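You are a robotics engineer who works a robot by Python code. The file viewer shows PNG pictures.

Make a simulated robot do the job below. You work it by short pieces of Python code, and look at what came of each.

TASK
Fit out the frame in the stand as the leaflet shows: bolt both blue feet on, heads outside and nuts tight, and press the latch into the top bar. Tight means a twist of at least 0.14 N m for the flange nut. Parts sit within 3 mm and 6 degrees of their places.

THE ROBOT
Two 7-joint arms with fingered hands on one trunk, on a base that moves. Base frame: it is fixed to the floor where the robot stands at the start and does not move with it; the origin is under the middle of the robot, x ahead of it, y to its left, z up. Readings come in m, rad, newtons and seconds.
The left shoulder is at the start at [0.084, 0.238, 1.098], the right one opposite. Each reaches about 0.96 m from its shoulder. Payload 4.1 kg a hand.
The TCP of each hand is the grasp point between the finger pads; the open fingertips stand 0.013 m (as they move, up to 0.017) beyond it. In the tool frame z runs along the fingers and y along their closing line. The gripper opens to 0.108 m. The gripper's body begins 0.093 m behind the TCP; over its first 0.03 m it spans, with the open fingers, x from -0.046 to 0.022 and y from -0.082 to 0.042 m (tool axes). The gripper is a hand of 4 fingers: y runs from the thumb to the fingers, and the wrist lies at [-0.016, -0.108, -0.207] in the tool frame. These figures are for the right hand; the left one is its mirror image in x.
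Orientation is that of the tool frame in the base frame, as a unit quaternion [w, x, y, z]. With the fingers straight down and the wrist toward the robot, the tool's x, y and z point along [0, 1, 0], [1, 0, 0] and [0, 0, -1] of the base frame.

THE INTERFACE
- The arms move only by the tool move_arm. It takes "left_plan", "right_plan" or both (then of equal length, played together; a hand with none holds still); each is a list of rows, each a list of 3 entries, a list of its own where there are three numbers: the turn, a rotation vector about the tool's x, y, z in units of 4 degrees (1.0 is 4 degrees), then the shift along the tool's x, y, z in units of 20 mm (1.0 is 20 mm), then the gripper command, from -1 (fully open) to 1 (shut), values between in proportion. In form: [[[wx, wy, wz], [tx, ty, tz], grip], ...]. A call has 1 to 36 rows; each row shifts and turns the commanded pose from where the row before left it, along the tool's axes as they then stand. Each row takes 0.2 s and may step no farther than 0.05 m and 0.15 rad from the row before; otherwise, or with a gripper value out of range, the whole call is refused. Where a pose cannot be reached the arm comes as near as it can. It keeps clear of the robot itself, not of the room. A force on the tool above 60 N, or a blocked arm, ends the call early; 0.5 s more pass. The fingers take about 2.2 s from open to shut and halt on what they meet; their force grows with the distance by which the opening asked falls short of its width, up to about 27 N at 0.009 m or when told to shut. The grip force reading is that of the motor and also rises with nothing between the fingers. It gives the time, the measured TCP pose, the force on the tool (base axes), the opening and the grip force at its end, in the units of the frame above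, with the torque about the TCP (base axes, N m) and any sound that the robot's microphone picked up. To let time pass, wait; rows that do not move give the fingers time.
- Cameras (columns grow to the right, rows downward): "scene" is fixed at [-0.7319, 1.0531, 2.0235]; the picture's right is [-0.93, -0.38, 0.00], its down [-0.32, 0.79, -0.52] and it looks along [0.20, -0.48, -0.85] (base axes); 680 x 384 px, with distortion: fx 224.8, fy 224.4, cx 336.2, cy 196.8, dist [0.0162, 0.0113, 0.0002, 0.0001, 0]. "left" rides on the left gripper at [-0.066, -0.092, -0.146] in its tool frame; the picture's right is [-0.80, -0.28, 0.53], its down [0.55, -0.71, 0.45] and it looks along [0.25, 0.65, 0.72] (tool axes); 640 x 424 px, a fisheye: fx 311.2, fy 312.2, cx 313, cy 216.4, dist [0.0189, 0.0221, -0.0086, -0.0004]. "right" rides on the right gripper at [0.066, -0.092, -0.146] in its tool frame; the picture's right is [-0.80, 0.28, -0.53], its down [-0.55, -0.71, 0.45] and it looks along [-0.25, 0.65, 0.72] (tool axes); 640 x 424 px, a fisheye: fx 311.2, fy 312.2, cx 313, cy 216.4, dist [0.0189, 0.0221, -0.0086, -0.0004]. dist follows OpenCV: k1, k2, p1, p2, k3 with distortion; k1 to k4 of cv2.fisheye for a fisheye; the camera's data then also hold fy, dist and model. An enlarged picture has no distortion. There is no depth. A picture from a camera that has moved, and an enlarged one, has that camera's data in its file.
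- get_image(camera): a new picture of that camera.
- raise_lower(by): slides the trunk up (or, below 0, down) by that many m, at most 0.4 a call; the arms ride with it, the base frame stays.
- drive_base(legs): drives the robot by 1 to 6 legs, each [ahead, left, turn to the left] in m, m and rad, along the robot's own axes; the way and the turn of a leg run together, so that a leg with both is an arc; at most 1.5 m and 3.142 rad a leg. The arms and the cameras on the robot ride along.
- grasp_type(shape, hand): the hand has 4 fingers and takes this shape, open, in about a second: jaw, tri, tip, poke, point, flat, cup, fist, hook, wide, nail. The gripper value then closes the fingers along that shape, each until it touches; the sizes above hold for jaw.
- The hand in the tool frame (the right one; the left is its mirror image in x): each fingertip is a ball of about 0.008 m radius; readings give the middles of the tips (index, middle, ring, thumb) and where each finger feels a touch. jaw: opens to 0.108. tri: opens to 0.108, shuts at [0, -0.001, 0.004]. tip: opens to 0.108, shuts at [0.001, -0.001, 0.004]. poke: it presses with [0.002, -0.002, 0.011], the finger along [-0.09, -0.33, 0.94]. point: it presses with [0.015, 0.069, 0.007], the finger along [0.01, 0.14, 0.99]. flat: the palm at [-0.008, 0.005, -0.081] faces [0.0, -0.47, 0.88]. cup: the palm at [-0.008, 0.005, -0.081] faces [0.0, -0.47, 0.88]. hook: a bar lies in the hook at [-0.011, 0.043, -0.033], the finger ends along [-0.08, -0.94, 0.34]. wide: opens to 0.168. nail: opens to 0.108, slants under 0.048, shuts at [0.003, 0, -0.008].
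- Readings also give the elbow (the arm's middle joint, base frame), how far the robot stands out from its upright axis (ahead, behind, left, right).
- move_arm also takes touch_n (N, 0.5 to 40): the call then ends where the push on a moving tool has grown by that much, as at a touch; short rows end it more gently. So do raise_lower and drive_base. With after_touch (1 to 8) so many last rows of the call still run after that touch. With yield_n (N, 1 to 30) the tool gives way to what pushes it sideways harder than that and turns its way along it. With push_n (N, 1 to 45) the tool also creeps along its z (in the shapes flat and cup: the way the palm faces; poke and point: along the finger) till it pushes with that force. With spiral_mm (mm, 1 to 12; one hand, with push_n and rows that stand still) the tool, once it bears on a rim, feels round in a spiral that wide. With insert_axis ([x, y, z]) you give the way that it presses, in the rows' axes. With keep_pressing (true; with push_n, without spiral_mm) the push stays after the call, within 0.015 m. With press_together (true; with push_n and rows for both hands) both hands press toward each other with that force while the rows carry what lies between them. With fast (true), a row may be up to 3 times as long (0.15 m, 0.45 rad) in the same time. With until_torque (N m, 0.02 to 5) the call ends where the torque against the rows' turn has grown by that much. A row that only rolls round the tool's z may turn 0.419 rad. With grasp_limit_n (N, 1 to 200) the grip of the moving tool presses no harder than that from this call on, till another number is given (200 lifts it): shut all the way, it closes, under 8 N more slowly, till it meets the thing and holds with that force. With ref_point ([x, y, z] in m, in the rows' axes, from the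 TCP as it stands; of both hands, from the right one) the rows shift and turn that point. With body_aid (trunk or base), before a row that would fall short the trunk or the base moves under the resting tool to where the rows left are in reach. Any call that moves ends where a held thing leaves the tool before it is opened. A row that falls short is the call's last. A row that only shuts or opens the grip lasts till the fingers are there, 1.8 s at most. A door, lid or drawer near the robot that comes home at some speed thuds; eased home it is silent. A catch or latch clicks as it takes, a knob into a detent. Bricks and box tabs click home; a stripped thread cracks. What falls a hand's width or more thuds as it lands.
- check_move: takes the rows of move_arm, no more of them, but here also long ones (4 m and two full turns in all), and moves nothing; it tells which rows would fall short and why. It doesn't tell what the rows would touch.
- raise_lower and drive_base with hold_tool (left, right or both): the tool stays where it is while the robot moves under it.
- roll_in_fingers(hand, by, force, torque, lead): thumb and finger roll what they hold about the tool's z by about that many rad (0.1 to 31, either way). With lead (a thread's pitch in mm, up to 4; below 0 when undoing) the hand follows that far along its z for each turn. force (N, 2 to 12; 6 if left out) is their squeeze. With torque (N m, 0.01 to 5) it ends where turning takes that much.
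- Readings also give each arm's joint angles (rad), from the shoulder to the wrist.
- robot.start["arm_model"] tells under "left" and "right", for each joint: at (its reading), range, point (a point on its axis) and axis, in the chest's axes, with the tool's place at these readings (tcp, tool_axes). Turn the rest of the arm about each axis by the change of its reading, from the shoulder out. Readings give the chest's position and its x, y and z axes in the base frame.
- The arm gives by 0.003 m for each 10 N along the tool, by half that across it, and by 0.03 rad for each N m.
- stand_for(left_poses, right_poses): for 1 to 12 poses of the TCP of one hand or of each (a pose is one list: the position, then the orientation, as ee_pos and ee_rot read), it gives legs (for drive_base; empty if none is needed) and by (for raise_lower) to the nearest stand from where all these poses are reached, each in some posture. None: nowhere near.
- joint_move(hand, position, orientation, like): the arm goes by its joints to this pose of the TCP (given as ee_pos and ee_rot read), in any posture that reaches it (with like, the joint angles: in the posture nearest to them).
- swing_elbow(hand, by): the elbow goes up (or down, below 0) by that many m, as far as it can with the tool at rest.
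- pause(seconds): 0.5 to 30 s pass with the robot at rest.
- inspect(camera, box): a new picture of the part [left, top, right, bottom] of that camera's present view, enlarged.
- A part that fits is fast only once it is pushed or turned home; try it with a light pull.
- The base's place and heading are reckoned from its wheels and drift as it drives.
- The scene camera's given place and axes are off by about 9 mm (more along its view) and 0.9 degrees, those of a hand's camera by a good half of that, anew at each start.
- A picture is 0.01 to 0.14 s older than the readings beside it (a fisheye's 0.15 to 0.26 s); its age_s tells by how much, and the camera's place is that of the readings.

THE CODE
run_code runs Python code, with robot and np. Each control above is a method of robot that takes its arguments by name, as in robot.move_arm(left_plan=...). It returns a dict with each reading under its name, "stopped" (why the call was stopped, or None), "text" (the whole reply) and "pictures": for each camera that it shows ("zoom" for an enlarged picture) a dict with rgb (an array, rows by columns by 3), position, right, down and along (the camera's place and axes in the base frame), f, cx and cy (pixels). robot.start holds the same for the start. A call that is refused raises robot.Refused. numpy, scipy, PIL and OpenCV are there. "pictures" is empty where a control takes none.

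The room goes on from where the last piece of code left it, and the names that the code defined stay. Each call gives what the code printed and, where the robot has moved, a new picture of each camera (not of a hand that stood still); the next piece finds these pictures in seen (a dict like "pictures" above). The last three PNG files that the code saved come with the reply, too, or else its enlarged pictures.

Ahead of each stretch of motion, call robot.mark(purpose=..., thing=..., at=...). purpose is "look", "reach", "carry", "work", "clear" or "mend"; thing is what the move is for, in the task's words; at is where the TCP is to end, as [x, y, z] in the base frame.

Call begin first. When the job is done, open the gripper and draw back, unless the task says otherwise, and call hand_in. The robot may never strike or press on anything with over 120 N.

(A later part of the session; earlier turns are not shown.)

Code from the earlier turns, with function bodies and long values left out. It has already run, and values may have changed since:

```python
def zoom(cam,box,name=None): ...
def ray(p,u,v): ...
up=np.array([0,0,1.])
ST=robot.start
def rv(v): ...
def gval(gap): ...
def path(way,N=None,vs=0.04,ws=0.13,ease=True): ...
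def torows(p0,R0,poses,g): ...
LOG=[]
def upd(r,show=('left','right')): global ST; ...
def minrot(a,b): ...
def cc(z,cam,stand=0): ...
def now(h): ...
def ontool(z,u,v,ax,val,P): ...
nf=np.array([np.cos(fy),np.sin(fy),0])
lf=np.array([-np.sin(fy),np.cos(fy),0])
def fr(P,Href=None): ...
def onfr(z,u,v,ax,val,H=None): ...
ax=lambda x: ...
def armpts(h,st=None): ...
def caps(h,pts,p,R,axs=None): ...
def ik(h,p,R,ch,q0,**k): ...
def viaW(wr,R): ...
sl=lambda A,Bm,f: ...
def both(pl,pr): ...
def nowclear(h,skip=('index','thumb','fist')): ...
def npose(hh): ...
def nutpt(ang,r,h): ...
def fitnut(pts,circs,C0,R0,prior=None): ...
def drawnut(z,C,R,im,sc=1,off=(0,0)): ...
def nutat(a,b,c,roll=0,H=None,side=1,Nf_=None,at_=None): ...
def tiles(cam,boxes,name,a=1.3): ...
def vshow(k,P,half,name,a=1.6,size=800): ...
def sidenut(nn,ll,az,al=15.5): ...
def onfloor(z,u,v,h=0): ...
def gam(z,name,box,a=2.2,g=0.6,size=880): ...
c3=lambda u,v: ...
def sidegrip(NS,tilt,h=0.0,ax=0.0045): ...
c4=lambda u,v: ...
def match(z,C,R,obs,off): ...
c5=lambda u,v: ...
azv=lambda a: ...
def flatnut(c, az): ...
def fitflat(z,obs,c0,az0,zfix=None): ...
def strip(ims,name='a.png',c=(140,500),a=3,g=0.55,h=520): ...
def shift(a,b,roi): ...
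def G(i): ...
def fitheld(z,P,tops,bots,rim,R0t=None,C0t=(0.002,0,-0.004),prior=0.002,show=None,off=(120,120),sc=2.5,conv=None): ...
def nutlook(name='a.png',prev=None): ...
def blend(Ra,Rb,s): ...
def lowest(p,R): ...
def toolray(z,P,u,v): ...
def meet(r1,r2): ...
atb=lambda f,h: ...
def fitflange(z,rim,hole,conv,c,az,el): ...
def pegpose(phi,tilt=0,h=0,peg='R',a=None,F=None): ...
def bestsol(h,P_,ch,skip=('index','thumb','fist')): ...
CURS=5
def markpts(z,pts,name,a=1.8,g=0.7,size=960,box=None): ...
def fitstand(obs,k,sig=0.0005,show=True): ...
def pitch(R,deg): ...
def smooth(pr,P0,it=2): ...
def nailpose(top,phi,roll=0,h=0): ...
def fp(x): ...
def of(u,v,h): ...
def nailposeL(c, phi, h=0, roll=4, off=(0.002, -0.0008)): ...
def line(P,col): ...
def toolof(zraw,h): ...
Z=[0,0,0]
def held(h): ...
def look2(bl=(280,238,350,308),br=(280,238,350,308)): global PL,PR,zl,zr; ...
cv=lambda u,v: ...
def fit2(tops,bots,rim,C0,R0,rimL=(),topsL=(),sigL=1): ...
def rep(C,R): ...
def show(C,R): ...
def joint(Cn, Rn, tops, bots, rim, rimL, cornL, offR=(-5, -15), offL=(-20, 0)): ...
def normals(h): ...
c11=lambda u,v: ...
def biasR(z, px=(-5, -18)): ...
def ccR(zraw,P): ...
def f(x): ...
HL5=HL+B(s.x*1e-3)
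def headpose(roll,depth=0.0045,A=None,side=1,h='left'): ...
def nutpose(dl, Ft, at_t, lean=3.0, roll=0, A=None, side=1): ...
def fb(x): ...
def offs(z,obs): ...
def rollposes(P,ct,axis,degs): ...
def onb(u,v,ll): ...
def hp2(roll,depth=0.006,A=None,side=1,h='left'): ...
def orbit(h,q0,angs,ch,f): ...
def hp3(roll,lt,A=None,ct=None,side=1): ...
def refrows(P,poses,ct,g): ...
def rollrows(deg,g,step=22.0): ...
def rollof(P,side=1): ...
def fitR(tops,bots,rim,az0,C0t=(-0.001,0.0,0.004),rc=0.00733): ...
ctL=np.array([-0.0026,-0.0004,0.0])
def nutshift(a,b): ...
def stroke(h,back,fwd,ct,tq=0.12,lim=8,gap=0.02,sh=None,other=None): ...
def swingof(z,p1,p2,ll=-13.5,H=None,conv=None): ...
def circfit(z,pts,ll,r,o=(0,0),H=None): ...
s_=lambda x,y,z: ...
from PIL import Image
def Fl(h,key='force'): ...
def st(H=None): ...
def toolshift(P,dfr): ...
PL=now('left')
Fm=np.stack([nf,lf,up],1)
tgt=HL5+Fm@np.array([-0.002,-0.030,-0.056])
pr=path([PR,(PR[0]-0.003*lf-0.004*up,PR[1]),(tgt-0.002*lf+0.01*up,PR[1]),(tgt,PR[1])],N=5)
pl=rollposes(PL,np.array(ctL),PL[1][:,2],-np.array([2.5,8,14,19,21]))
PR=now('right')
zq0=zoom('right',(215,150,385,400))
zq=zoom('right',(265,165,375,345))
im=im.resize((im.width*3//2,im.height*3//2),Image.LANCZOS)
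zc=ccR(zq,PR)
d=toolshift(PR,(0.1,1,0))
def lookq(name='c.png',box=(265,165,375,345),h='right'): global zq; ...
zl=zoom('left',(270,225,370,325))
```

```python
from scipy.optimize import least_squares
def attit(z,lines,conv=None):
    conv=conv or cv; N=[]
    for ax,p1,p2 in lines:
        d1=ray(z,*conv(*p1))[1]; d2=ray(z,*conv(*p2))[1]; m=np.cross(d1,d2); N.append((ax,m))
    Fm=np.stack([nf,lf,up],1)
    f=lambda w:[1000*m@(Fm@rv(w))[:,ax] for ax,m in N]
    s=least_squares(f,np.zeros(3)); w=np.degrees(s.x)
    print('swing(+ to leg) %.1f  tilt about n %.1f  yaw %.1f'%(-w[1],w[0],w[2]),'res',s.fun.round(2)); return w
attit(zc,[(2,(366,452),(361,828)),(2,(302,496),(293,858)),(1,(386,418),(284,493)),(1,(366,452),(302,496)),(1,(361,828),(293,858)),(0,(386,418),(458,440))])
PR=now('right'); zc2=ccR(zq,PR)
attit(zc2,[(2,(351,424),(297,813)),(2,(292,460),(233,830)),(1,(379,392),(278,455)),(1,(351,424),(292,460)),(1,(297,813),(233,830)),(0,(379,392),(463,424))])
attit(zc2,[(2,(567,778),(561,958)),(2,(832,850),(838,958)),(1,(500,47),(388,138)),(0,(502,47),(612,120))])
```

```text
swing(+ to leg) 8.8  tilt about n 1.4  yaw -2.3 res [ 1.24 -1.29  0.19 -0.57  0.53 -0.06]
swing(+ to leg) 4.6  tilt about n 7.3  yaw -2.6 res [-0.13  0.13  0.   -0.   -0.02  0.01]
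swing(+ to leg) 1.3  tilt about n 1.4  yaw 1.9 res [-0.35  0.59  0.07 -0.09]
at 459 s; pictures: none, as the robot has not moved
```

```python
PR=now('right')
r=upd(robot.move_arm(right_plan=[[Z,s_(*toolshift(PR,(-1.0,1.8,0))),gval(0.004)],[Z,s_(*toolshift(PR,(-2.0,1.4,0))),gval(0.004)],[Z,s_(*toolshift(PR,(-2.0,0.5,0))),gval(0.004)]]),show=()); st()
lookq('b.png')
if ST['left_grip_force']>15 and ST['left_finger_gap']>0.0006:
    robot.mark(purpose='work',thing='bolt',at=ST['left_ee_pos'])
    PL=now('left'); axb=-(lf*np.cos(0.1)+up*np.sin(0.1)); r0=rollof(PL)
    ctg=np.array([-0.0033,-0.0005,0.0])
    pl=rollposes(PL,ctg,axb,np.arange(1,15)*7.5)
    r=upd(robot.move_arm(left_plan=refrows(PL,pl,ctg,1.0),ref_point=list(ctg),until_torque=0.2),show=()); st(); print('turned',rollof(now('left'))-r0)
lookq(); zl=zoom('left',(270,225,370,325)); gam(zl,'a.png',[0,0,640,640],a=2.5,g=0.55,size=960)
```

```text
t 460.1 stopped: None
  > left_touch: [[-0.0055, 0.0069, 0.0002], -, -, [-0.0028, -0.0056, 0.0001]]
  > right_touch: [[0.0036, 0.0121, 0.0138], -, -, -]
  > right joints allow a turn about the tool's z of: [4.189, -5.236]
left [-2.2 22.2 -0.9] gap 0.0021 gf 27.5 F [-2.88  2.75 -0.1 ] T [0.03 0.08 0.  ] touch [[-0.0055, 0.0069, 0.0002], None, None, [-0.0028, -0.0056, 0.0001]]
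right [ -3.7 -18.6 -56.3] gap 0.0033 gf 0.2 F [ 1.43 -9.29  0.1 ] T [ 0.09  0.04 -0.03] touch [[0.0036, 0.0121, 0.0138], None, None, None]
t 463.5 stopped: None
  > left_touch: [[-0.0054, 0.0049, 0.0011], -, -, [-0.0054, -0.0053, -0.0003]]
  > right_touch: [[0.0039, 0.0119, 0.0134], -, -, -]
  > left joints allow a turn about the tool's z of: [6.283, -3.316]
left [ 7.5 20.4 -5.8] gap 0.0 gf 27.4 F [  7.16   1.59 -11.4 ] T [0.   0.09 0.03] touch [[-0.0054, 0.0049, 0.0011], None, None, [-0.0054, -0.0053, -0.0003]]
right [ -3.6 -19.9 -57.4] gap 0.0017 gf 0.0 F [ 1.16 -9.12 -1.  ] T [0.09 0.01 0.  ] touch [[0.0039, 0.0119, 0.0134], None, None, None]
turned 104.61054513524215
at 463 s; pictures: scene, right, left, b.png, c.png, a.png
```

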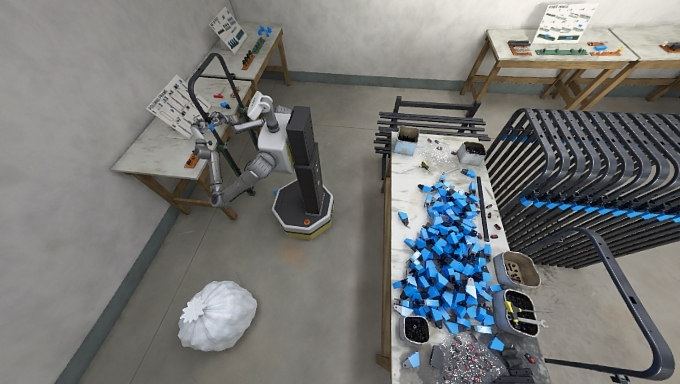

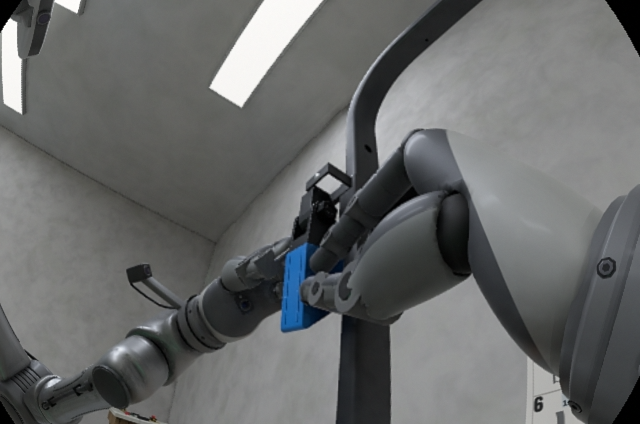

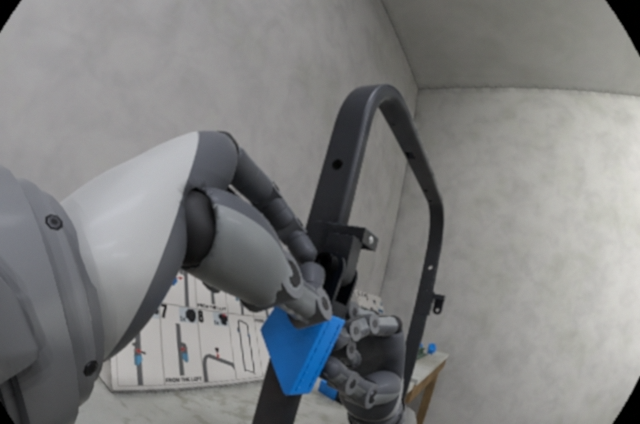

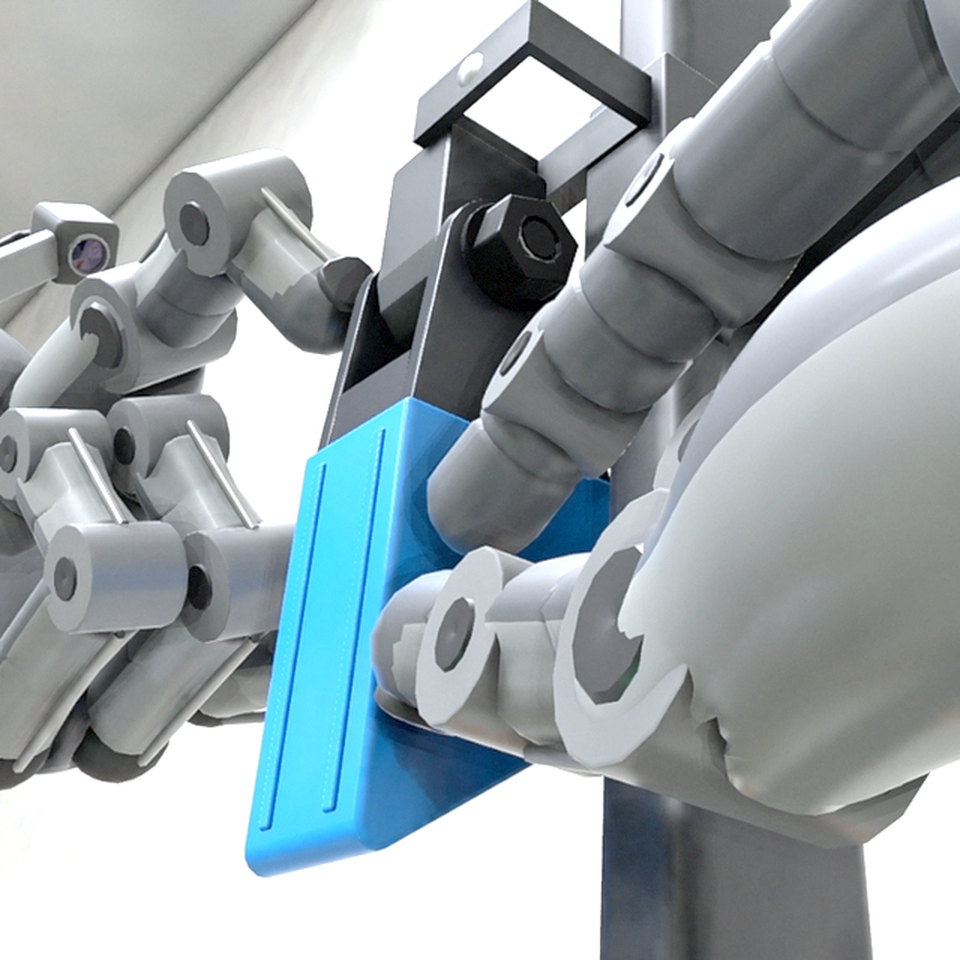

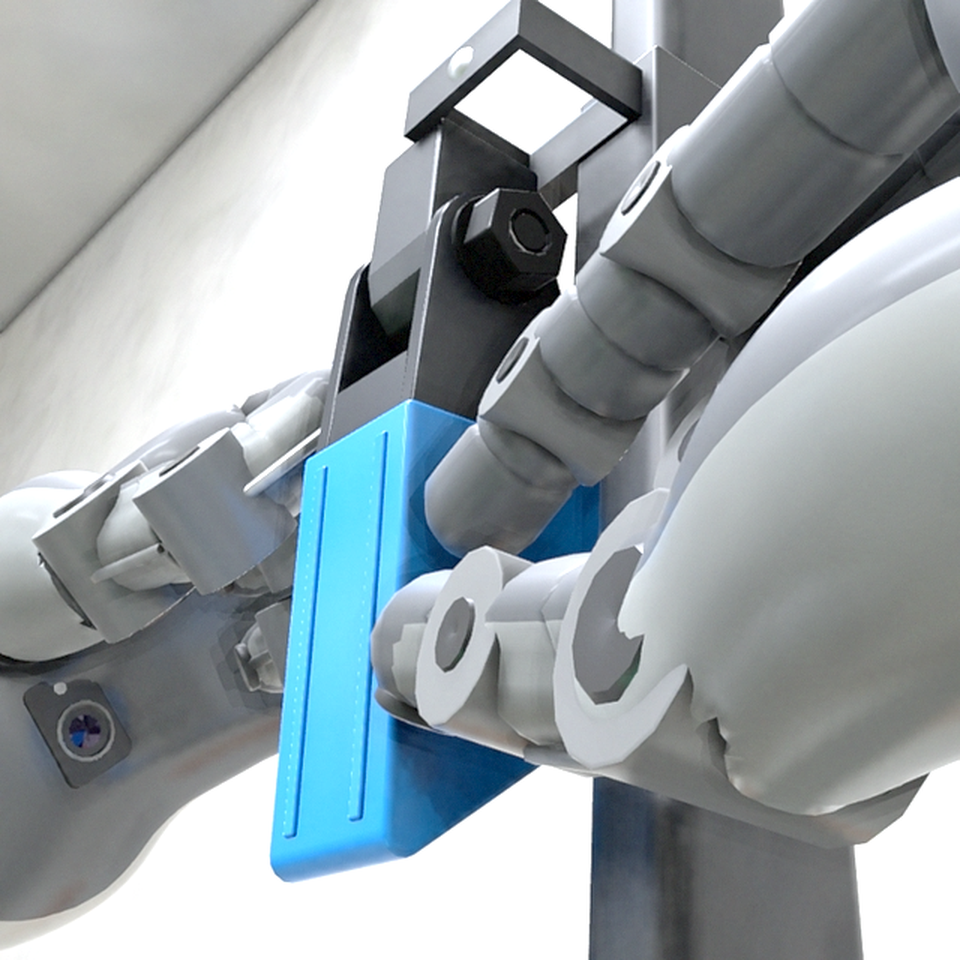

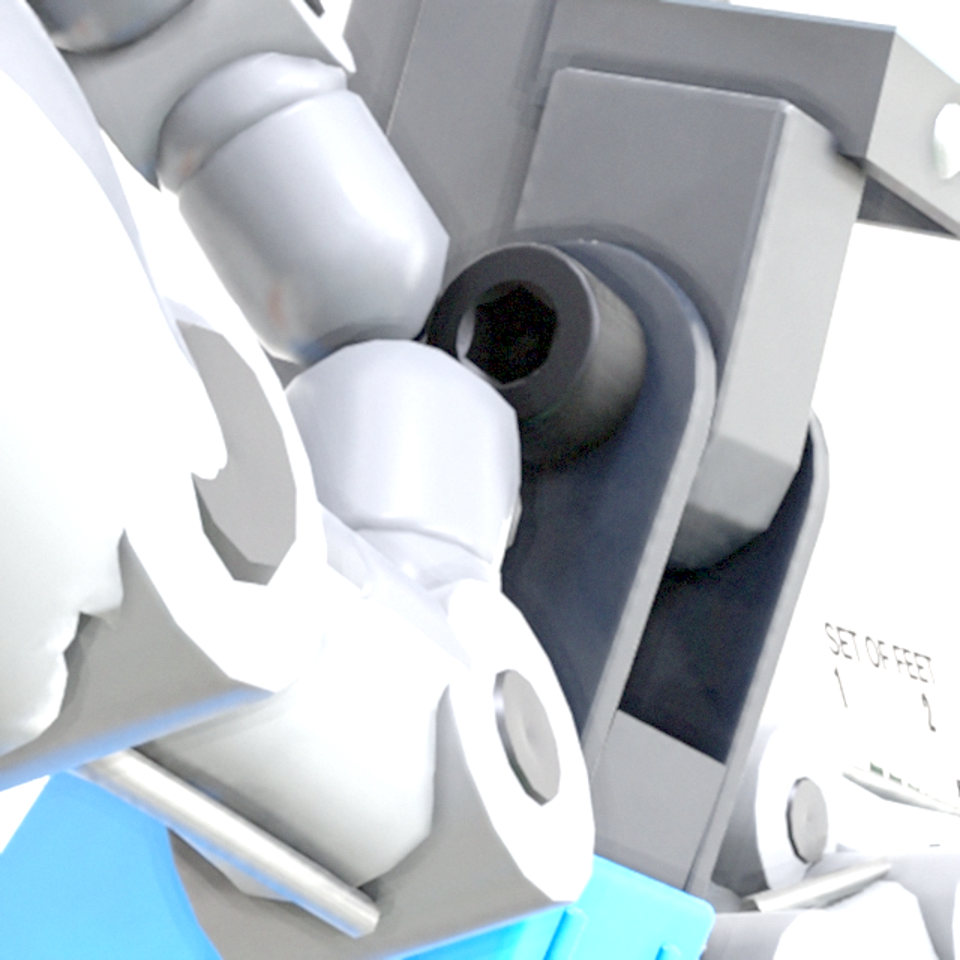

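```python
for i,e in enumerate(LOG):
    for h in ('left','right'):
        if e.get(h+'_shape')=='tri' and (e.get(h+'_touch') or e[h+'_finger_gap']<0.04): print(i,h,e['t'],e[h+'_finger_gap'],e[h+'_grip_force'],(np.array(e[h+'_fingertips'])*1000).round(1).tolist(),e.get(h+'_touch'))
print(rollof(now('left')))
```

```text
6 left 12.3 0.0245 0.0 [[-9.4, 19.5, 5.2], [10.0, 21.4, 4.0], [26.2, -7.3, -59.1], [1.0, -20.6, 3.2]] None
7 left 13.6 0.0045 17.8 [[-7.9, 4.0, 2.7], [10.2, 8.7, 3.5], [27.7, -7.3, -62.2], [-1.9, -6.6, 1.9]] [[-0.0024, 0.0044, -0.0015], [0.0038, 0.0064, 0.0016], None, [0.0006, 0.0004, 0.0009]]
8 left 16.6 0.0022 12.9 [[-10.6, 6.7, 4.2], [9.0, 6.5, 3.0], [27.0, -8.1, -64.6], [-2.0, -10.4, 2.5]] [[-0.0068, 0.0036, 0.0049], [0.0045, 0.0044, 0.008], None, [-0.0003, -0.0039, 0.0031]]
9 left 17.9 0.0013 11.4 [[-10.6, 6.7, 4.2], [9.8, 7.4, 4.0], [27.4, -4.5, -70.7], [-2.0, -10.4, 2.5]] [[-0.0058, 0.0037, 0.0053], [0.0055, 0.0042, 0.0089], None, [0.0, -0.0041, 0.0024]]
10 left 25.0 0.0006 5.1 [[-10.2, 7.2, 5.2], [9.8, 4.9, 3.4], [26.8, -6.2, -66.0], [-0.7, -8.2, 1.9]] [[-0.0057, 0.0037, 0.0065], [0.0047, 0.0025, 0.0121], None, [-0.0012, -0.0021, 0.0056]]
11 left 28.9 0.0002 4.8 [[-10.2, 7.2, 5.2], [10.2, 5.6, 4.7], [26.5, -6.0, -65.0], [-0.7, -8.2, 1.9]] [[-0.0051, 0.0039, 0.0063], [0.0048, 0.0035, 0.0121], None, [-0.0009, -0.0021, 0.0059]]
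12 left 31.5 0.0001 5.2 [[-10.2, 7.2, 5.2], [10.2, 5.6, 4.7], [26.5, -6.0, -65.0], [-2.0, -6.3, 1.6]] [[-0.0055, 0.0058, 0.0073], [0.0062, 0.0053, 0.0118], None, [-0.0011, -0.0008, 0.0064]]
19 left 51.1 0.0189 0.1 [[-8.7, 17.0, 4.1], [10.3, 17.9, 5.6], [26.9, -8.1, -59.8], [0.7, -18.7, 2.6]] None
20 left 52.2 0.0038 4.2 [[-9.4, 9.0, 5.0], [8.8, 8.7, 4.6], [26.5, -7.8, -62.2], [-1.3, -11.5, 2.8]] [[-0.005, 0.0044, 0.0037], [0.0051, 0.0063, 0.0043], None, [-0.0003, -0.0047, 0.0029]]
21 left 55.0 0.0035 4.3 [[-9.1, 9.9, 4.3], [9.0, 9.0, 4.6], [27.1, -6.4, -67.5], [-1.3, -11.5, 2.8]] [[-0.0047, 0.0051, 0.0044], [0.0045, 0.0057, 0.0046], None, [0.0, -0.0054, 0.0028]]
22 left 57.4 0.0027 4.3 [[-9.7, 9.3, 4.8], [9.3, 8.5, 5.7], [27.0, -5.0, -69.7], [-1.3, -11.5, 2.8]] [[-0.0049, 0.0068, 0.0038], [0.0056, 0.0056, 0.005], None, [-0.0009, -0.0052, 0.0035]]
23 left 59.6 0.0027 4.2 [[-8.7, 9.0, 4.5], [9.9, 9.2, 4.4], [27.2, -5.5, -68.4], [-1.3, -11.5, 2.8]] [[-0.0048, 0.0063, 0.0037], [0.004, 0.0065, 0.0037], None, [-0.0004, -0.0034, 0.0026]]
24 left 60.5 0.0033 3.9 [[-8.7, 9.0, 4.5], [9.9, 9.2, 4.4], [27.2, -5.5, -68.4], [-1.3, -11.5, 2.8]] [[-0.0058, 0.0056, 0.0042], [0.0052, 0.0059, 0.0038], None, [-0.0005, -0.0034, 0.0029]]
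25 left 62.9 0.0048 4.5 [[-10.1, 7.7, 3.5], [9.9, 9.2, 4.4], [27.2, -5.5, -68.4], [-1.3, -11.5, 2.8]] [[-0.0051, 0.0053, 0.0036], [0.0044, 0.0057, 0.0039], None, [-0.0013, -0.0042, 0.0026]]
26 left 65.4 0.0045 3.7 [[-10.2, 9.3, 3.5], [9.9, 9.2, 4.4], [27.2, -5.5, -68.4], [-1.3, -11.5, 2.8]] [[-0.0051, 0.006, 0.0038], [0.0044, 0.0053, 0.0045], None, [-0.001, -0.0043, 0.0032]]
27 left 67.1 0.0043 4.4 [[-10.2, 9.3, 3.5], [9.9, 9.2, 4.4], [27.2, -5.5, -68.4], [-1.3, -11.5, 2.8]] [[-0.0044, 0.006, 0.0032], [0.0053, 0.0064, 0.004], None, [-0.0013, -0.004, 0.0027]]
28 left 68.8 0.0049 4.9 [[-10.2, 9.3, 3.5], [9.9, 9.2, 4.4], [27.2, -5.5, -68.4], [-1.3, -11.5, 2.8]] [[-0.0042, 0.0059, 0.0029], [0.0048, 0.0055, 0.004], None, [-0.0009, -0.004, 0.0035]]
29 left 74.3 0.0042 4.3 [[-10.2, 9.3, 3.5], [9.8, 8.1, 3.7], [27.2, -5.5, -68.4], [-1.3, -11.5, 2.8]] [[-0.0048, 0.006, 0.0029], [0.0046, 0.0064, 0.0036], None, [-0.0012, -0.0039, 0.0029]]
30 left 77.0 0.0039 4.4 [[-10.2, 9.3, 3.5], [10.2, 9.5, 4.9], [27.2, -5.5, -68.4], [-1.3, -11.5, 2.8]] [[-0.005, 0.0064, 0.0041], [0.0049, 0.0059, 0.0042], None, [-0.0004, -0.0042, 0.0029]]
31 left 81.1 0.0025 4.0 [[-9.9, 9.0, 5.1], [10.3, 8.2, 4.3], [27.2, -5.5, -68.4], [-1.7, -9.8, 2.5]] [[-0.005, 0.0059, 0.0035], [0.0052, 0.0061, 0.0045], None, [-0.0014, -0.0039, 0.0042]]
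32 left 83.4 0.0024 4.2 [[-9.9, 9.0, 5.1], [10.6, 9.0, 5.4], [27.2, -5.5, -68.4], [-1.7, -9.8, 2.5]] [[-0.0048, 0.0059, 0.0037], [0.0047, 0.0057, 0.0035], None, [-0.0012, -0.0042, 0.003]]
33 left 86.0 0.0035 4.2 [[-10.1, 7.5, 4.1], [10.1, 8.4, 4.6], [27.2, -5.5, -68.4], [-1.7, -9.8, 2.5]] [[-0.0052, 0.0064, 0.0035], [0.0041, 0.0064, 0.0045], None, [-0.0009, -0.0041, 0.0029]]
34 left 88.5 0.0043 3.9 [[-10.1, 7.5, 4.1], [9.1, 7.8, 5.0], [27.2, -5.5, -68.4], [-1.7, -9.8, 2.5]] [[-0.0056, 0.0061, 0.0021], [0.0057, 0.0046, 0.0043], None, [-0.0011, -0.0039, 0.0034]]
35 left 91.6 0.0 6.5 [[-8.9, 6.0, 4.8], [10.0, 3.8, 4.3], [27.4, -6.0, -60.1], [-2.0, -5.5, 3.4]] None
36 left 94.1 0.0 6.3 [[-9.5, 6.0, 4.9], [8.8, 2.9, 4.2], [26.7, -6.8, -64.8], [-2.2, -3.9, 3.1]] None
37 left 108.1 0.0282 0.0 [[-10.3, 23.0, 4.1], [9.0, 23.2, 4.2], [27.2, -7.6, -59.9], [1.4, -23.5, 3.3]] None
48.599408402879746
at 463 s; pictures: none, as the robot has not moved
```

```python
PR=now('right'); zc2=ccR(zq,PR)
w=attit(zc2,[(2,(388,431),(355,819)),(2,(326,466),(289,836)),(1,(410,400),(305,459)),(1,(388,431),(326,466)),(1,(355,819),(289,836)),(0,(410,400),(474,424))])
PL=now('left'); ctT=np.array([0.0,0.002,0.0035])
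axb=-(lf*np.cos(0.08)+up*np.sin(0.08))
Rt=minrot(PL[1][:,2],axb)@PL[1]
HD=HL5+Fm@np.array([0.0,0.0208,0.0])
tg=(HD-0.021*axb-Rt@ctT,Rt)
robot.mark(purpose='mend',thing='bolt',at=(np.array(ST['left_ee_pos'])+0.025*lf).tolist())
pl=path([PL,(PL[0]+0.006*lf-0.002*nf+0.002*up,PL[1]),tg],N=3)
r=upd(robot.move_arm(left_plan=torows(*PL,pl,gval(0.04))),show=())
r=upd(robot.grasp_type(shape='tri',hand='left'),show=()); st()
PL=now('left'); zl=zoom('left',(280,190,400,310)); gam(zl,'a.png',[0,0,640,640],a=2.5,g=0.55,size=960); lookq()
```

```text
swing(+ to leg) 6.7  tilt about n 6.1  yaw -0.4 res [ 0.6  -0.64 -0.17  0.28  0.13 -0.07]
t 464.6 stopped: None
  > right_touch: [[0.0044, 0.0119, 0.013], -, -, -]
  > left joints allow a turn about the tool's z of: [6.283, -2.443]
t 465.6 stopped: None
  > right_touch: [[0.0045, 0.0117, 0.0129], -, -, -]
left [-6.  45.1  6.2] gap 0.1026 gf 0.0 F [-0.68 -0.23 -0.4 ] T [-0.01  0.01 -0.01] touch None
right [ -5.4 -20.3 -56.6] gap 0.0038 gf 0.0 F [-1.64 -8.77  0.  ] T [ 0.09 -0.05  0.01] touch [[0.0045, 0.0117, 0.0129], None, None, None]
at 466 s; pictures: scene, left, a.png, c.png
```

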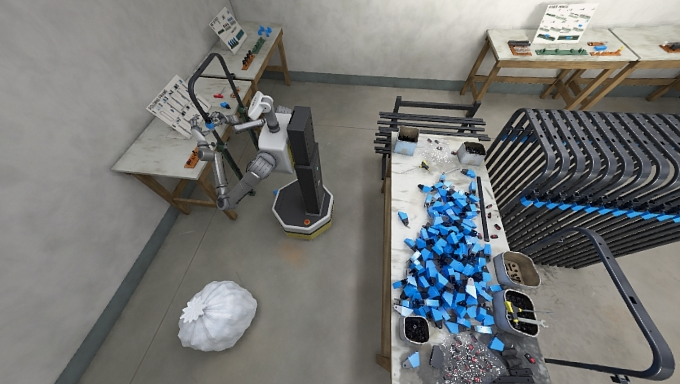

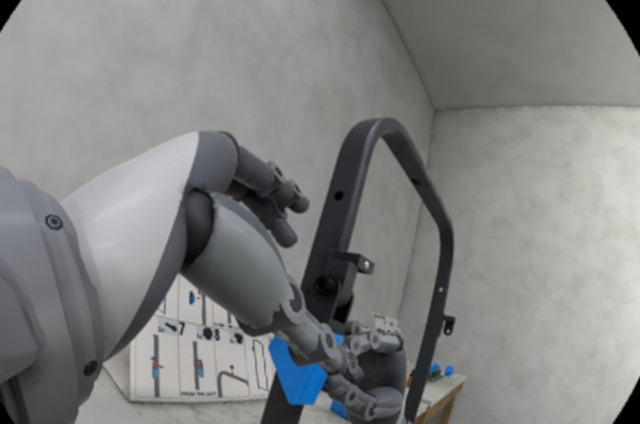

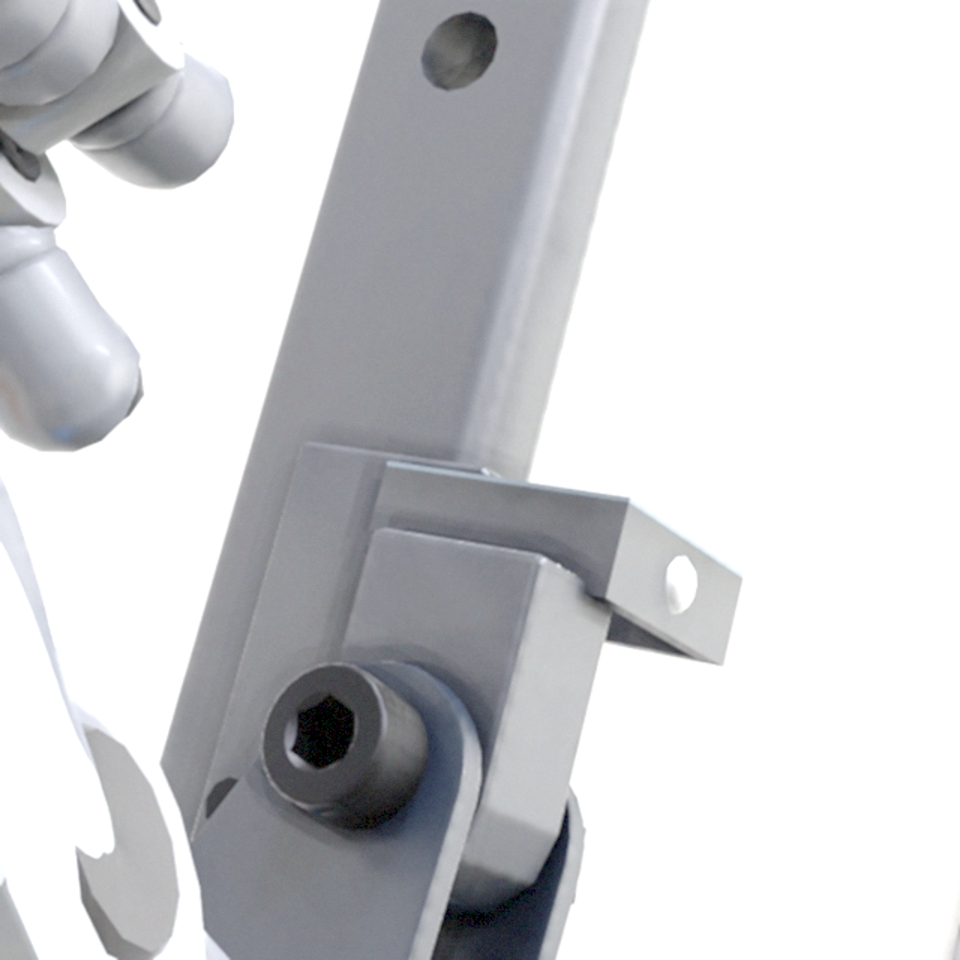

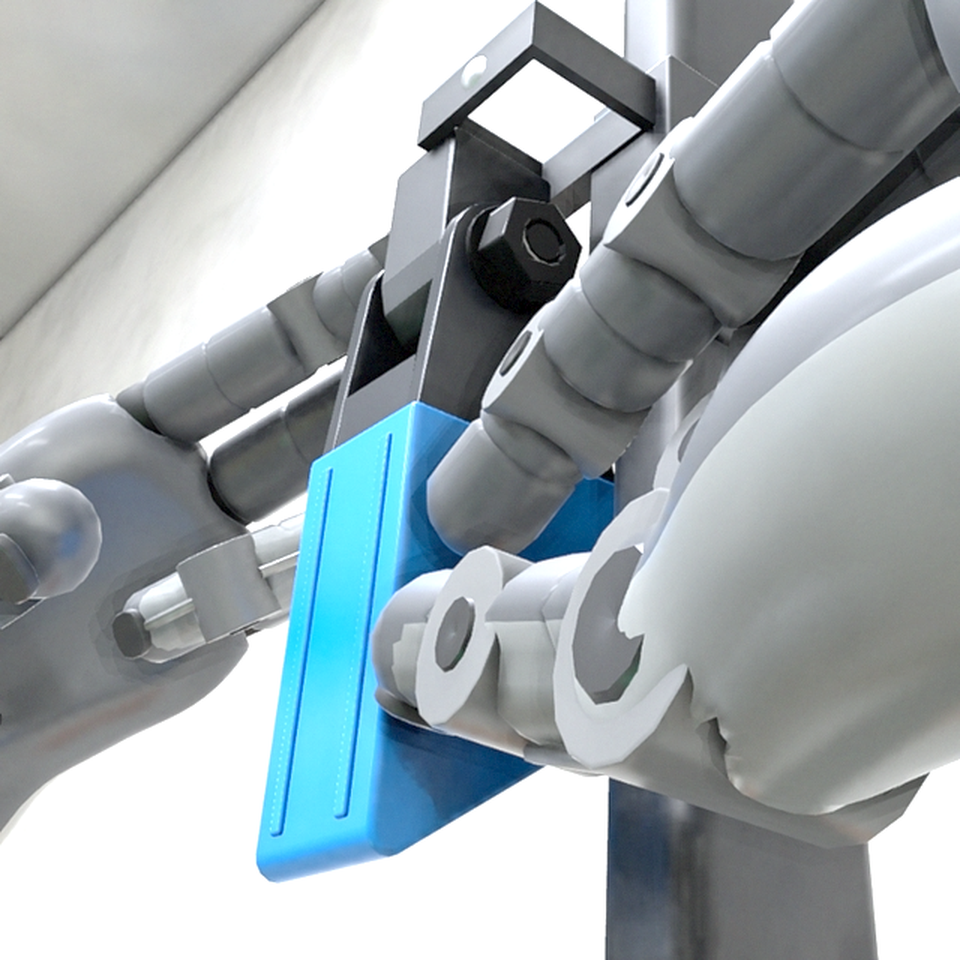

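```python
zc=cc(zl,'left',CURS)
for ll in (19.6,20.8,22): print(onfr(zc,*cv(321,733),1,ll,HL5).round(1), (ontool(zc,*cv(321,733),2,0,PL)*1000).round(1))
o,d1=ray(zc,*cv(335,664)); d2=ray(zc,*cv(308,803))[1]; dc=ray(zc,*cv(321,733))[1]; print('dist by size',0.013/np.arccos(d1@d2), fr(o+dc*0.013/np.arccos(d1@d2),HL5))
hd=onfr(zc,*cv(321,733),1,20.8,HL5); HD=HL5+Fm@hd/1000
print(fr(PL[0],HL5))
robot.mark(purpose='reach',thing='bolt',at=(np.array(ST['left_ee_pos'])-0.021*lf).tolist())
Rt=minrot(PL[1][:,2],axb)@PL[1]
t1=(HD-0.006*axb-Rt@ctT,Rt)
pl=path([PL,t1],N=4)
rows=torows(*PL,pl,[gval(0.06),gval(0.035),gval(0.02),gval(0.02)])+[[Z,Z,gval(0.02)]]
r=upd(robot.move_arm(left_plan=rows),show=()); st()
PL=now('left'); zl=zoom('left',(270,225,370,325)); gam(zl,'a.png',[0,0,640,640],a=2.5,g=0.55,size=960); lookq(); print(fr(PL[0],HL5), (PL[1].T@(HD-PL[0])*1000).round(1))
```

```text
[ 2.4 19.6  1. ] [ -3.  -11.9   0. ]
[ 1.6 20.8  0.9] [ -3.  -11.9   0. ]
[ 0.7 22.   0.8] [ -3.  -11.9   0. ]
dist by size 0.2283587610888896 [ 8.3 10.9  1.7]
[-5.  44.6  5.8]
t 467.1 stopped: None
  > right_touch: [[0.0037, 0.0117, 0.0132], -, -, -]
  > left joints allow a turn about the tool's z of: [6.283, -2.443]
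left [-0.8 31.1  1.8] gap 0.0265 gf 0.1 F [0.16 0.58 0.  ] T [-0.01  0.   -0.01] touch None
right [ -5.2 -20.4 -56.8] gap 0.0039 gf 0.1 F [-1.51 -8.29 -2.  ] T [0.1  0.   0.02] touch [[0.0037, 0.0117, 0.0132], None, None, None]
[-0.1 30.5  0.7] [0.6 1.8 9.6]
at 467 s; pictures: scene, left, a.png, c.png
```

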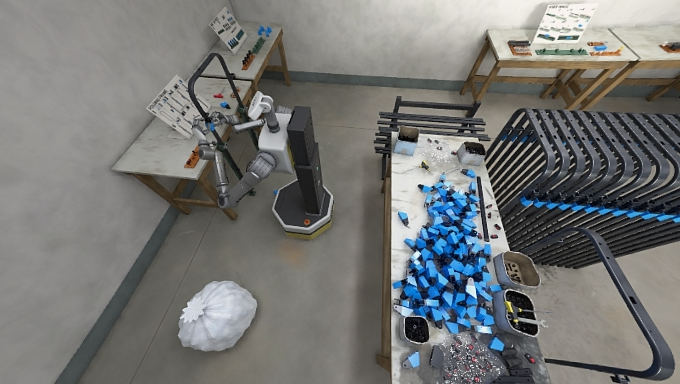

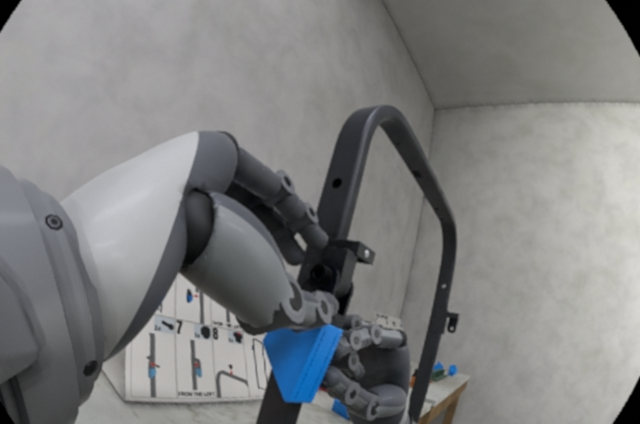

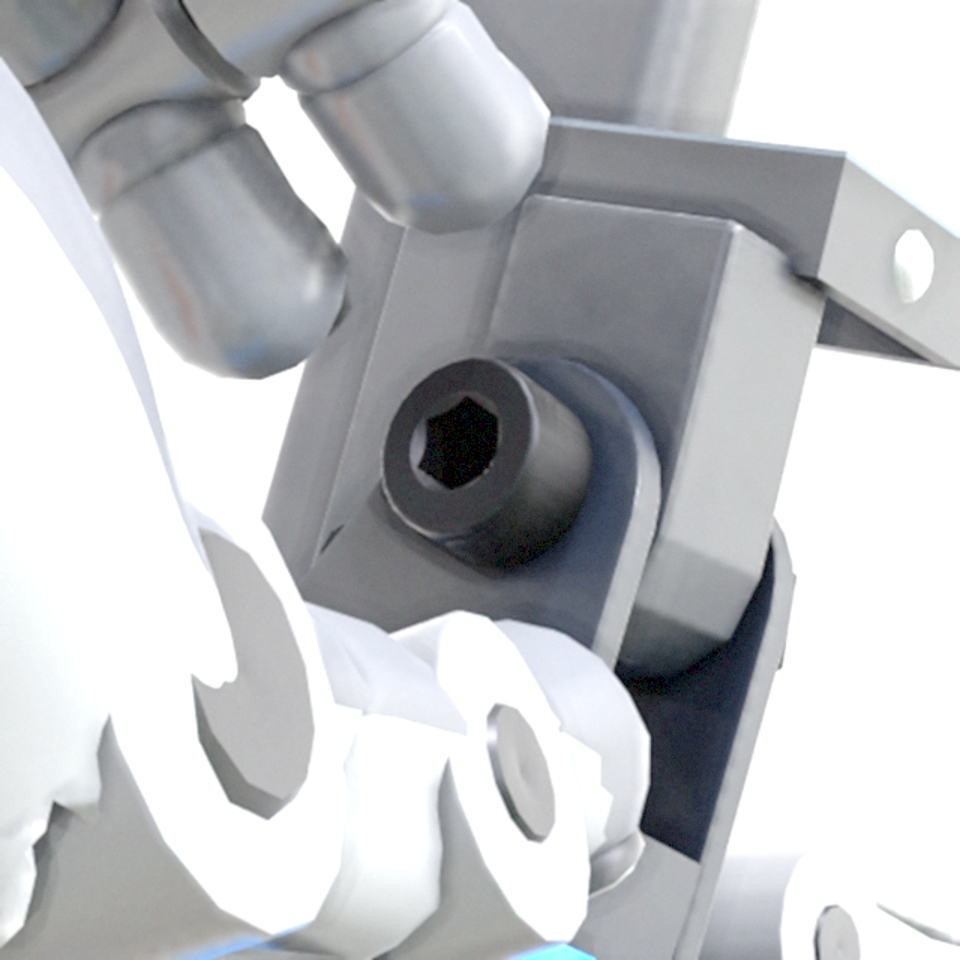

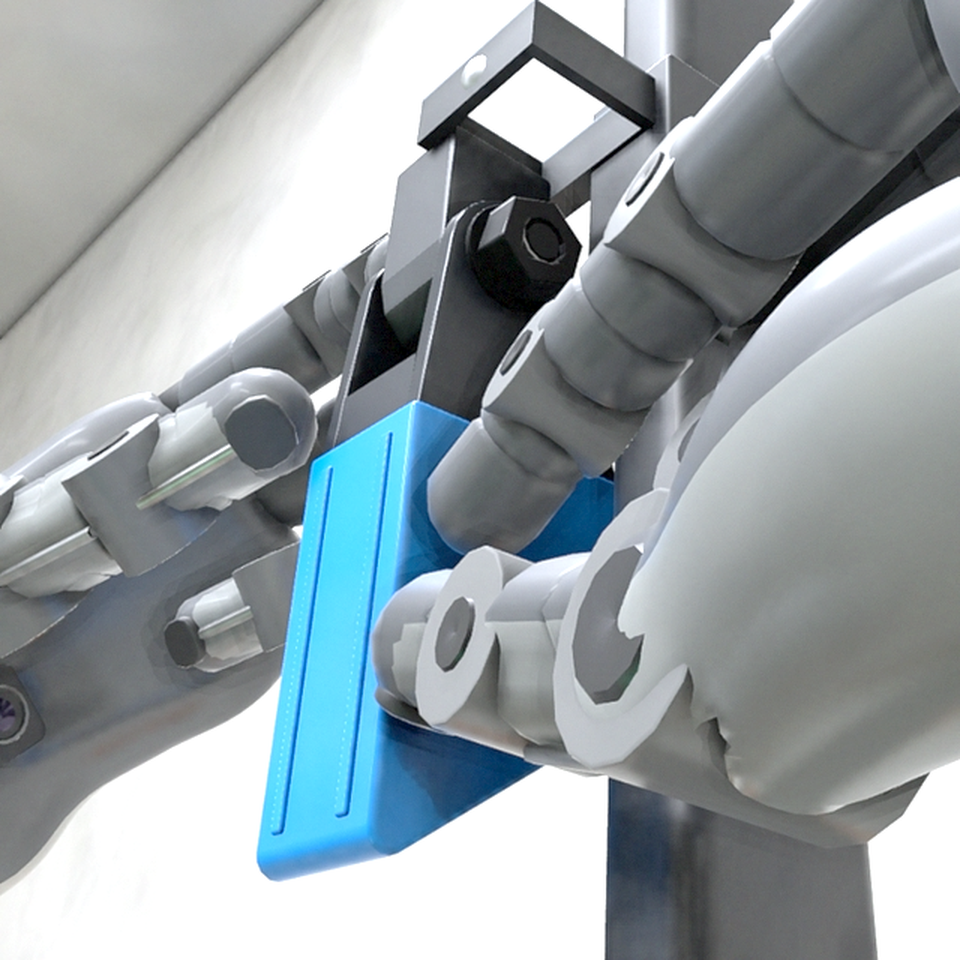

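```python
zc=cc(zl,'left',CURS); print((ontool(zc,*cv(458,448),2,0.0096,PL)*1000).round(1), onfr(zc,*cv(458,448),1,20.8,HL5).round(1))
g=gval(0.012)
r=upd(robot.move_arm(left_plan=[[Z,s_(0,0,2),g]]*3+[[Z,s_(0,0,1),g]]*3,touch_n=2),show=()); st()
print(ST['left_fingertips'])
zl=zoom('left',(270,225,370,325)); gam(zl,'a.png',[0,0,640,640],a=2.5,g=0.55,size=960); lookq()
```

```text
[0.4 1.4 9.6] [ 1.1 20.8  0.7]
t 468.6 stopped: stopped in row 4 (left hand): the force on the tool changed by as much as was asked; the commanded pose now lies on the row's line, as far along as the tool got
  > left_touch: [[-0.0037, 0.0066, 0.0065], [0.0034, 0.0061, 0.0062], -, [-0.0013, -0.003, 0.0049]]
  > right_touch: [[0.0044, 0.0141, 0.0127], -, -, -]
  > left joints allow a turn about the tool's z of: [6.283, -2.443]
  > stopped in row 4 (left hand): the force on the tool changed by as much as was asked; the commanded pose now lies on the row's line, as far along as the tool got
left [ 0.1 28.  -1.5] gap 0.0105 gf 5.2 F [-0.22  1.1   0.  ] T [-0.05  0.    0.02] touch [[-0.0037, 0.0066, 0.0065], [0.0034, 0.0061, 0.0062], None, [-0.0013, -0.003, 0.0049]]
right [ -6.  -20.1 -57.3] gap 0.0039 gf 0.0 F [-0.46 -4.02 -1.  ] T [ 0.05  0.01 -0.01] touch [[0.0044, 0.0141, 0.0127], None, None, None]
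[[-0.009, 0.0112, 0.003], [0.0098, 0.0101, 0.0028], [0.0264, -0.0076, -0.0654], [-0.0001, -0.0102, 0.0014]]
at 469 s; pictures: scene, left, a.png, c.png
```

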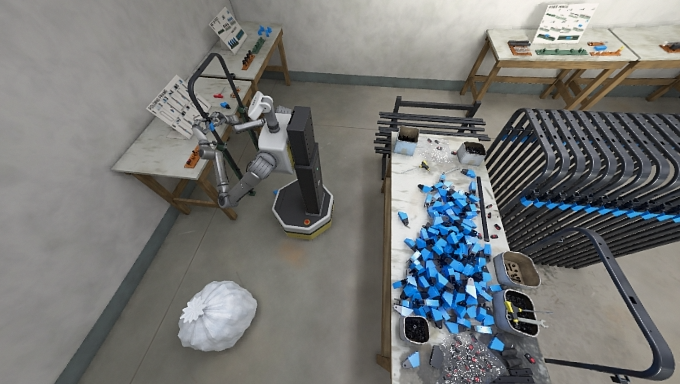

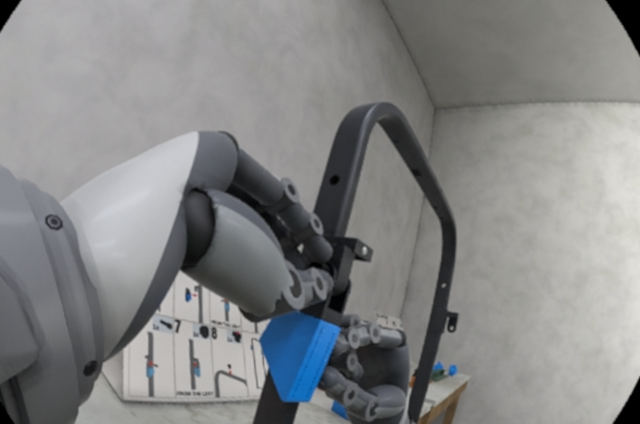

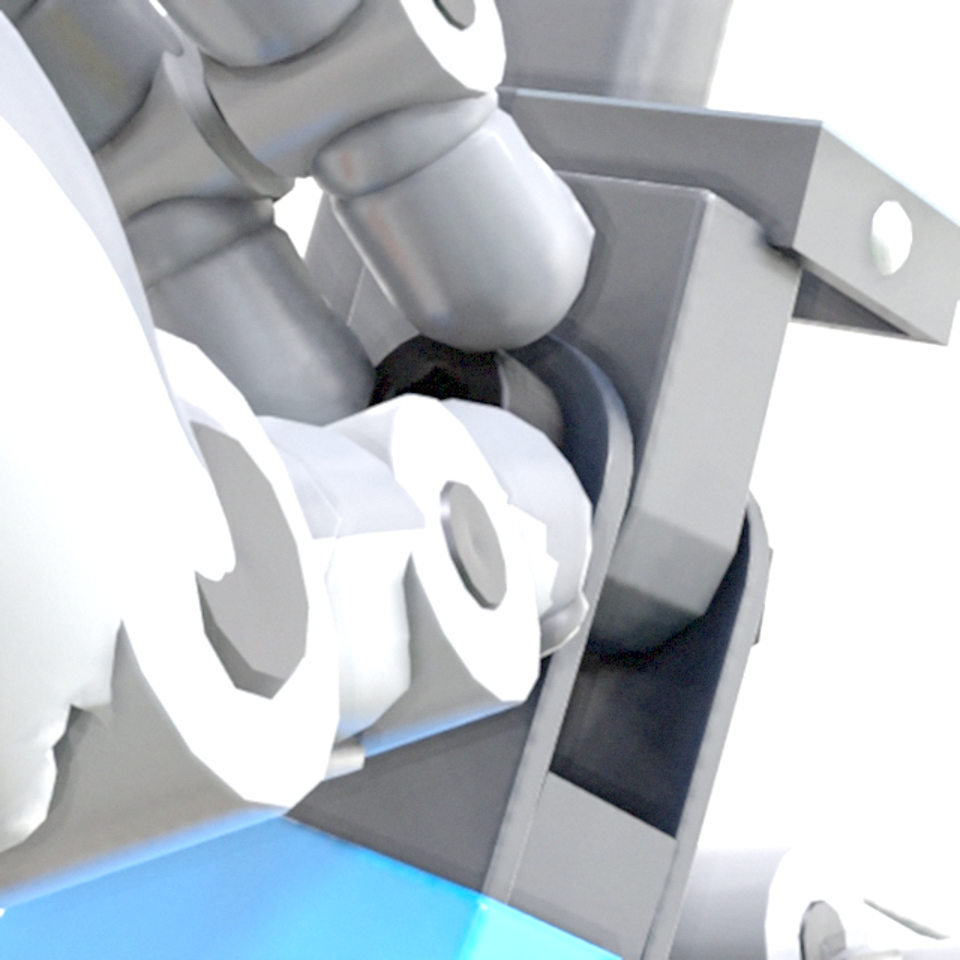

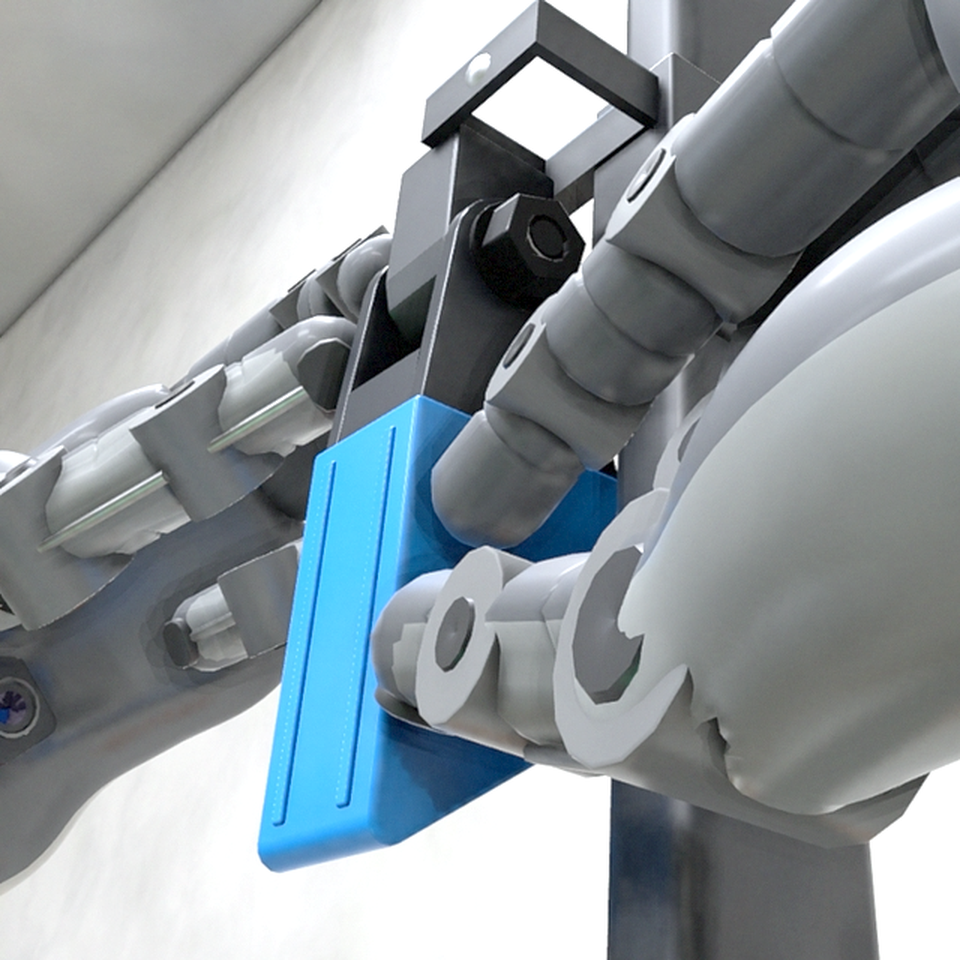

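```python
g=gval(0.019)
r=upd(robot.move_arm(left_plan=[[Z,Z,g]]+[[Z,s_(0,0,1.3),g]]*3,touch_n=2.5),show=()); st(); print(ST['left_fingertips'])
r=upd(robot.move_arm(left_plan=[[Z,Z,1.0]]*3,grasp_limit_n=200),show=()); st(); print(ST['left_fingertips'])
zl=zoom('left',(270,225,370,325)); gam(zl,'a.png',[0,0,640,640],a=2.5,g=0.55,size=960); lookq()
```

```text
t 470.5 stopped: stopped in row 3 (left hand): the force on the tool changed by as much as was asked; the commanded pose now lies on the row's line, as far along as the tool got
  > left_touch: [-, -, -, [0.0052, -0.021, 0.0125]]
  > right_touch: [[0.0038, 0.012, 0.0133], -, -, -]
  > left joints allow a turn about the tool's z of: [6.283, -2.443]
  > stopped in row 3 (left hand): the force on the tool changed by as much as was asked; the commanded pose now lies on the row's line, as far along as the tool got
left [-0.3 28.2 -1. ] gap 0.0183 gf 0.0 F [-0.71  0.81 -0.4 ] T [ 0.02 -0.01  0.  ] touch [None, None, None, [0.0052, -0.021, 0.0125]]
right [ -6.1 -20.5 -57. ] gap 0.0044 gf 0.0 F [-0.07 -1.02 -0.4 ] T [ 0.06 -0.04  0.  ] touch [[0.0038, 0.012, 0.0133], None, None, None]
[[-0.0086, 0.0176, 0.004], [0.0101, 0.0163, 0.0043], [0.0271, -0.0087, -0.0599], [0.0014, -0.0188, 0.0043]]
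t 472.2 stopped: None
  > left_touch: [[-0.008, 0.0016, 0.0098], [0.0043, -0.0001, 0.0104], -, [-0.0006, -0.0048, 0.0078]]
  > right_touch: [[0.004, 0.0124, 0.0129], -, -, -]
  > left joints allow a turn about the tool's z of: [6.283, -2.443]
left [ 0.8 30.2 -0.1] gap 0.0002 gf 26.4 F [1.9  6.64 1.1 ] T [-0.07 -0.   -0.04] touch [[-0.008, 0.0016, 0.0098], [0.0043, -0.0001, 0.0104], None, [-0.0006, -0.0048, 0.0078]]
right [ -5.8 -20.4 -57.4] gap 0.0025 gf 0.0 F [-0.49 -2.97 -0.4 ] T [ 0.03 -0.02 -0.02] touch [[0.004, 0.0124, 0.0129], None, None, None]
[[-0.0097, 0.0005, 0.003], [0.0078, 0.0044, 0.0028], [0.0272, -0.0082, -0.0669], [-0.0021, -0.004, 0.0006]]
at 472 s; pictures: scene, left, a.png, c.png
```

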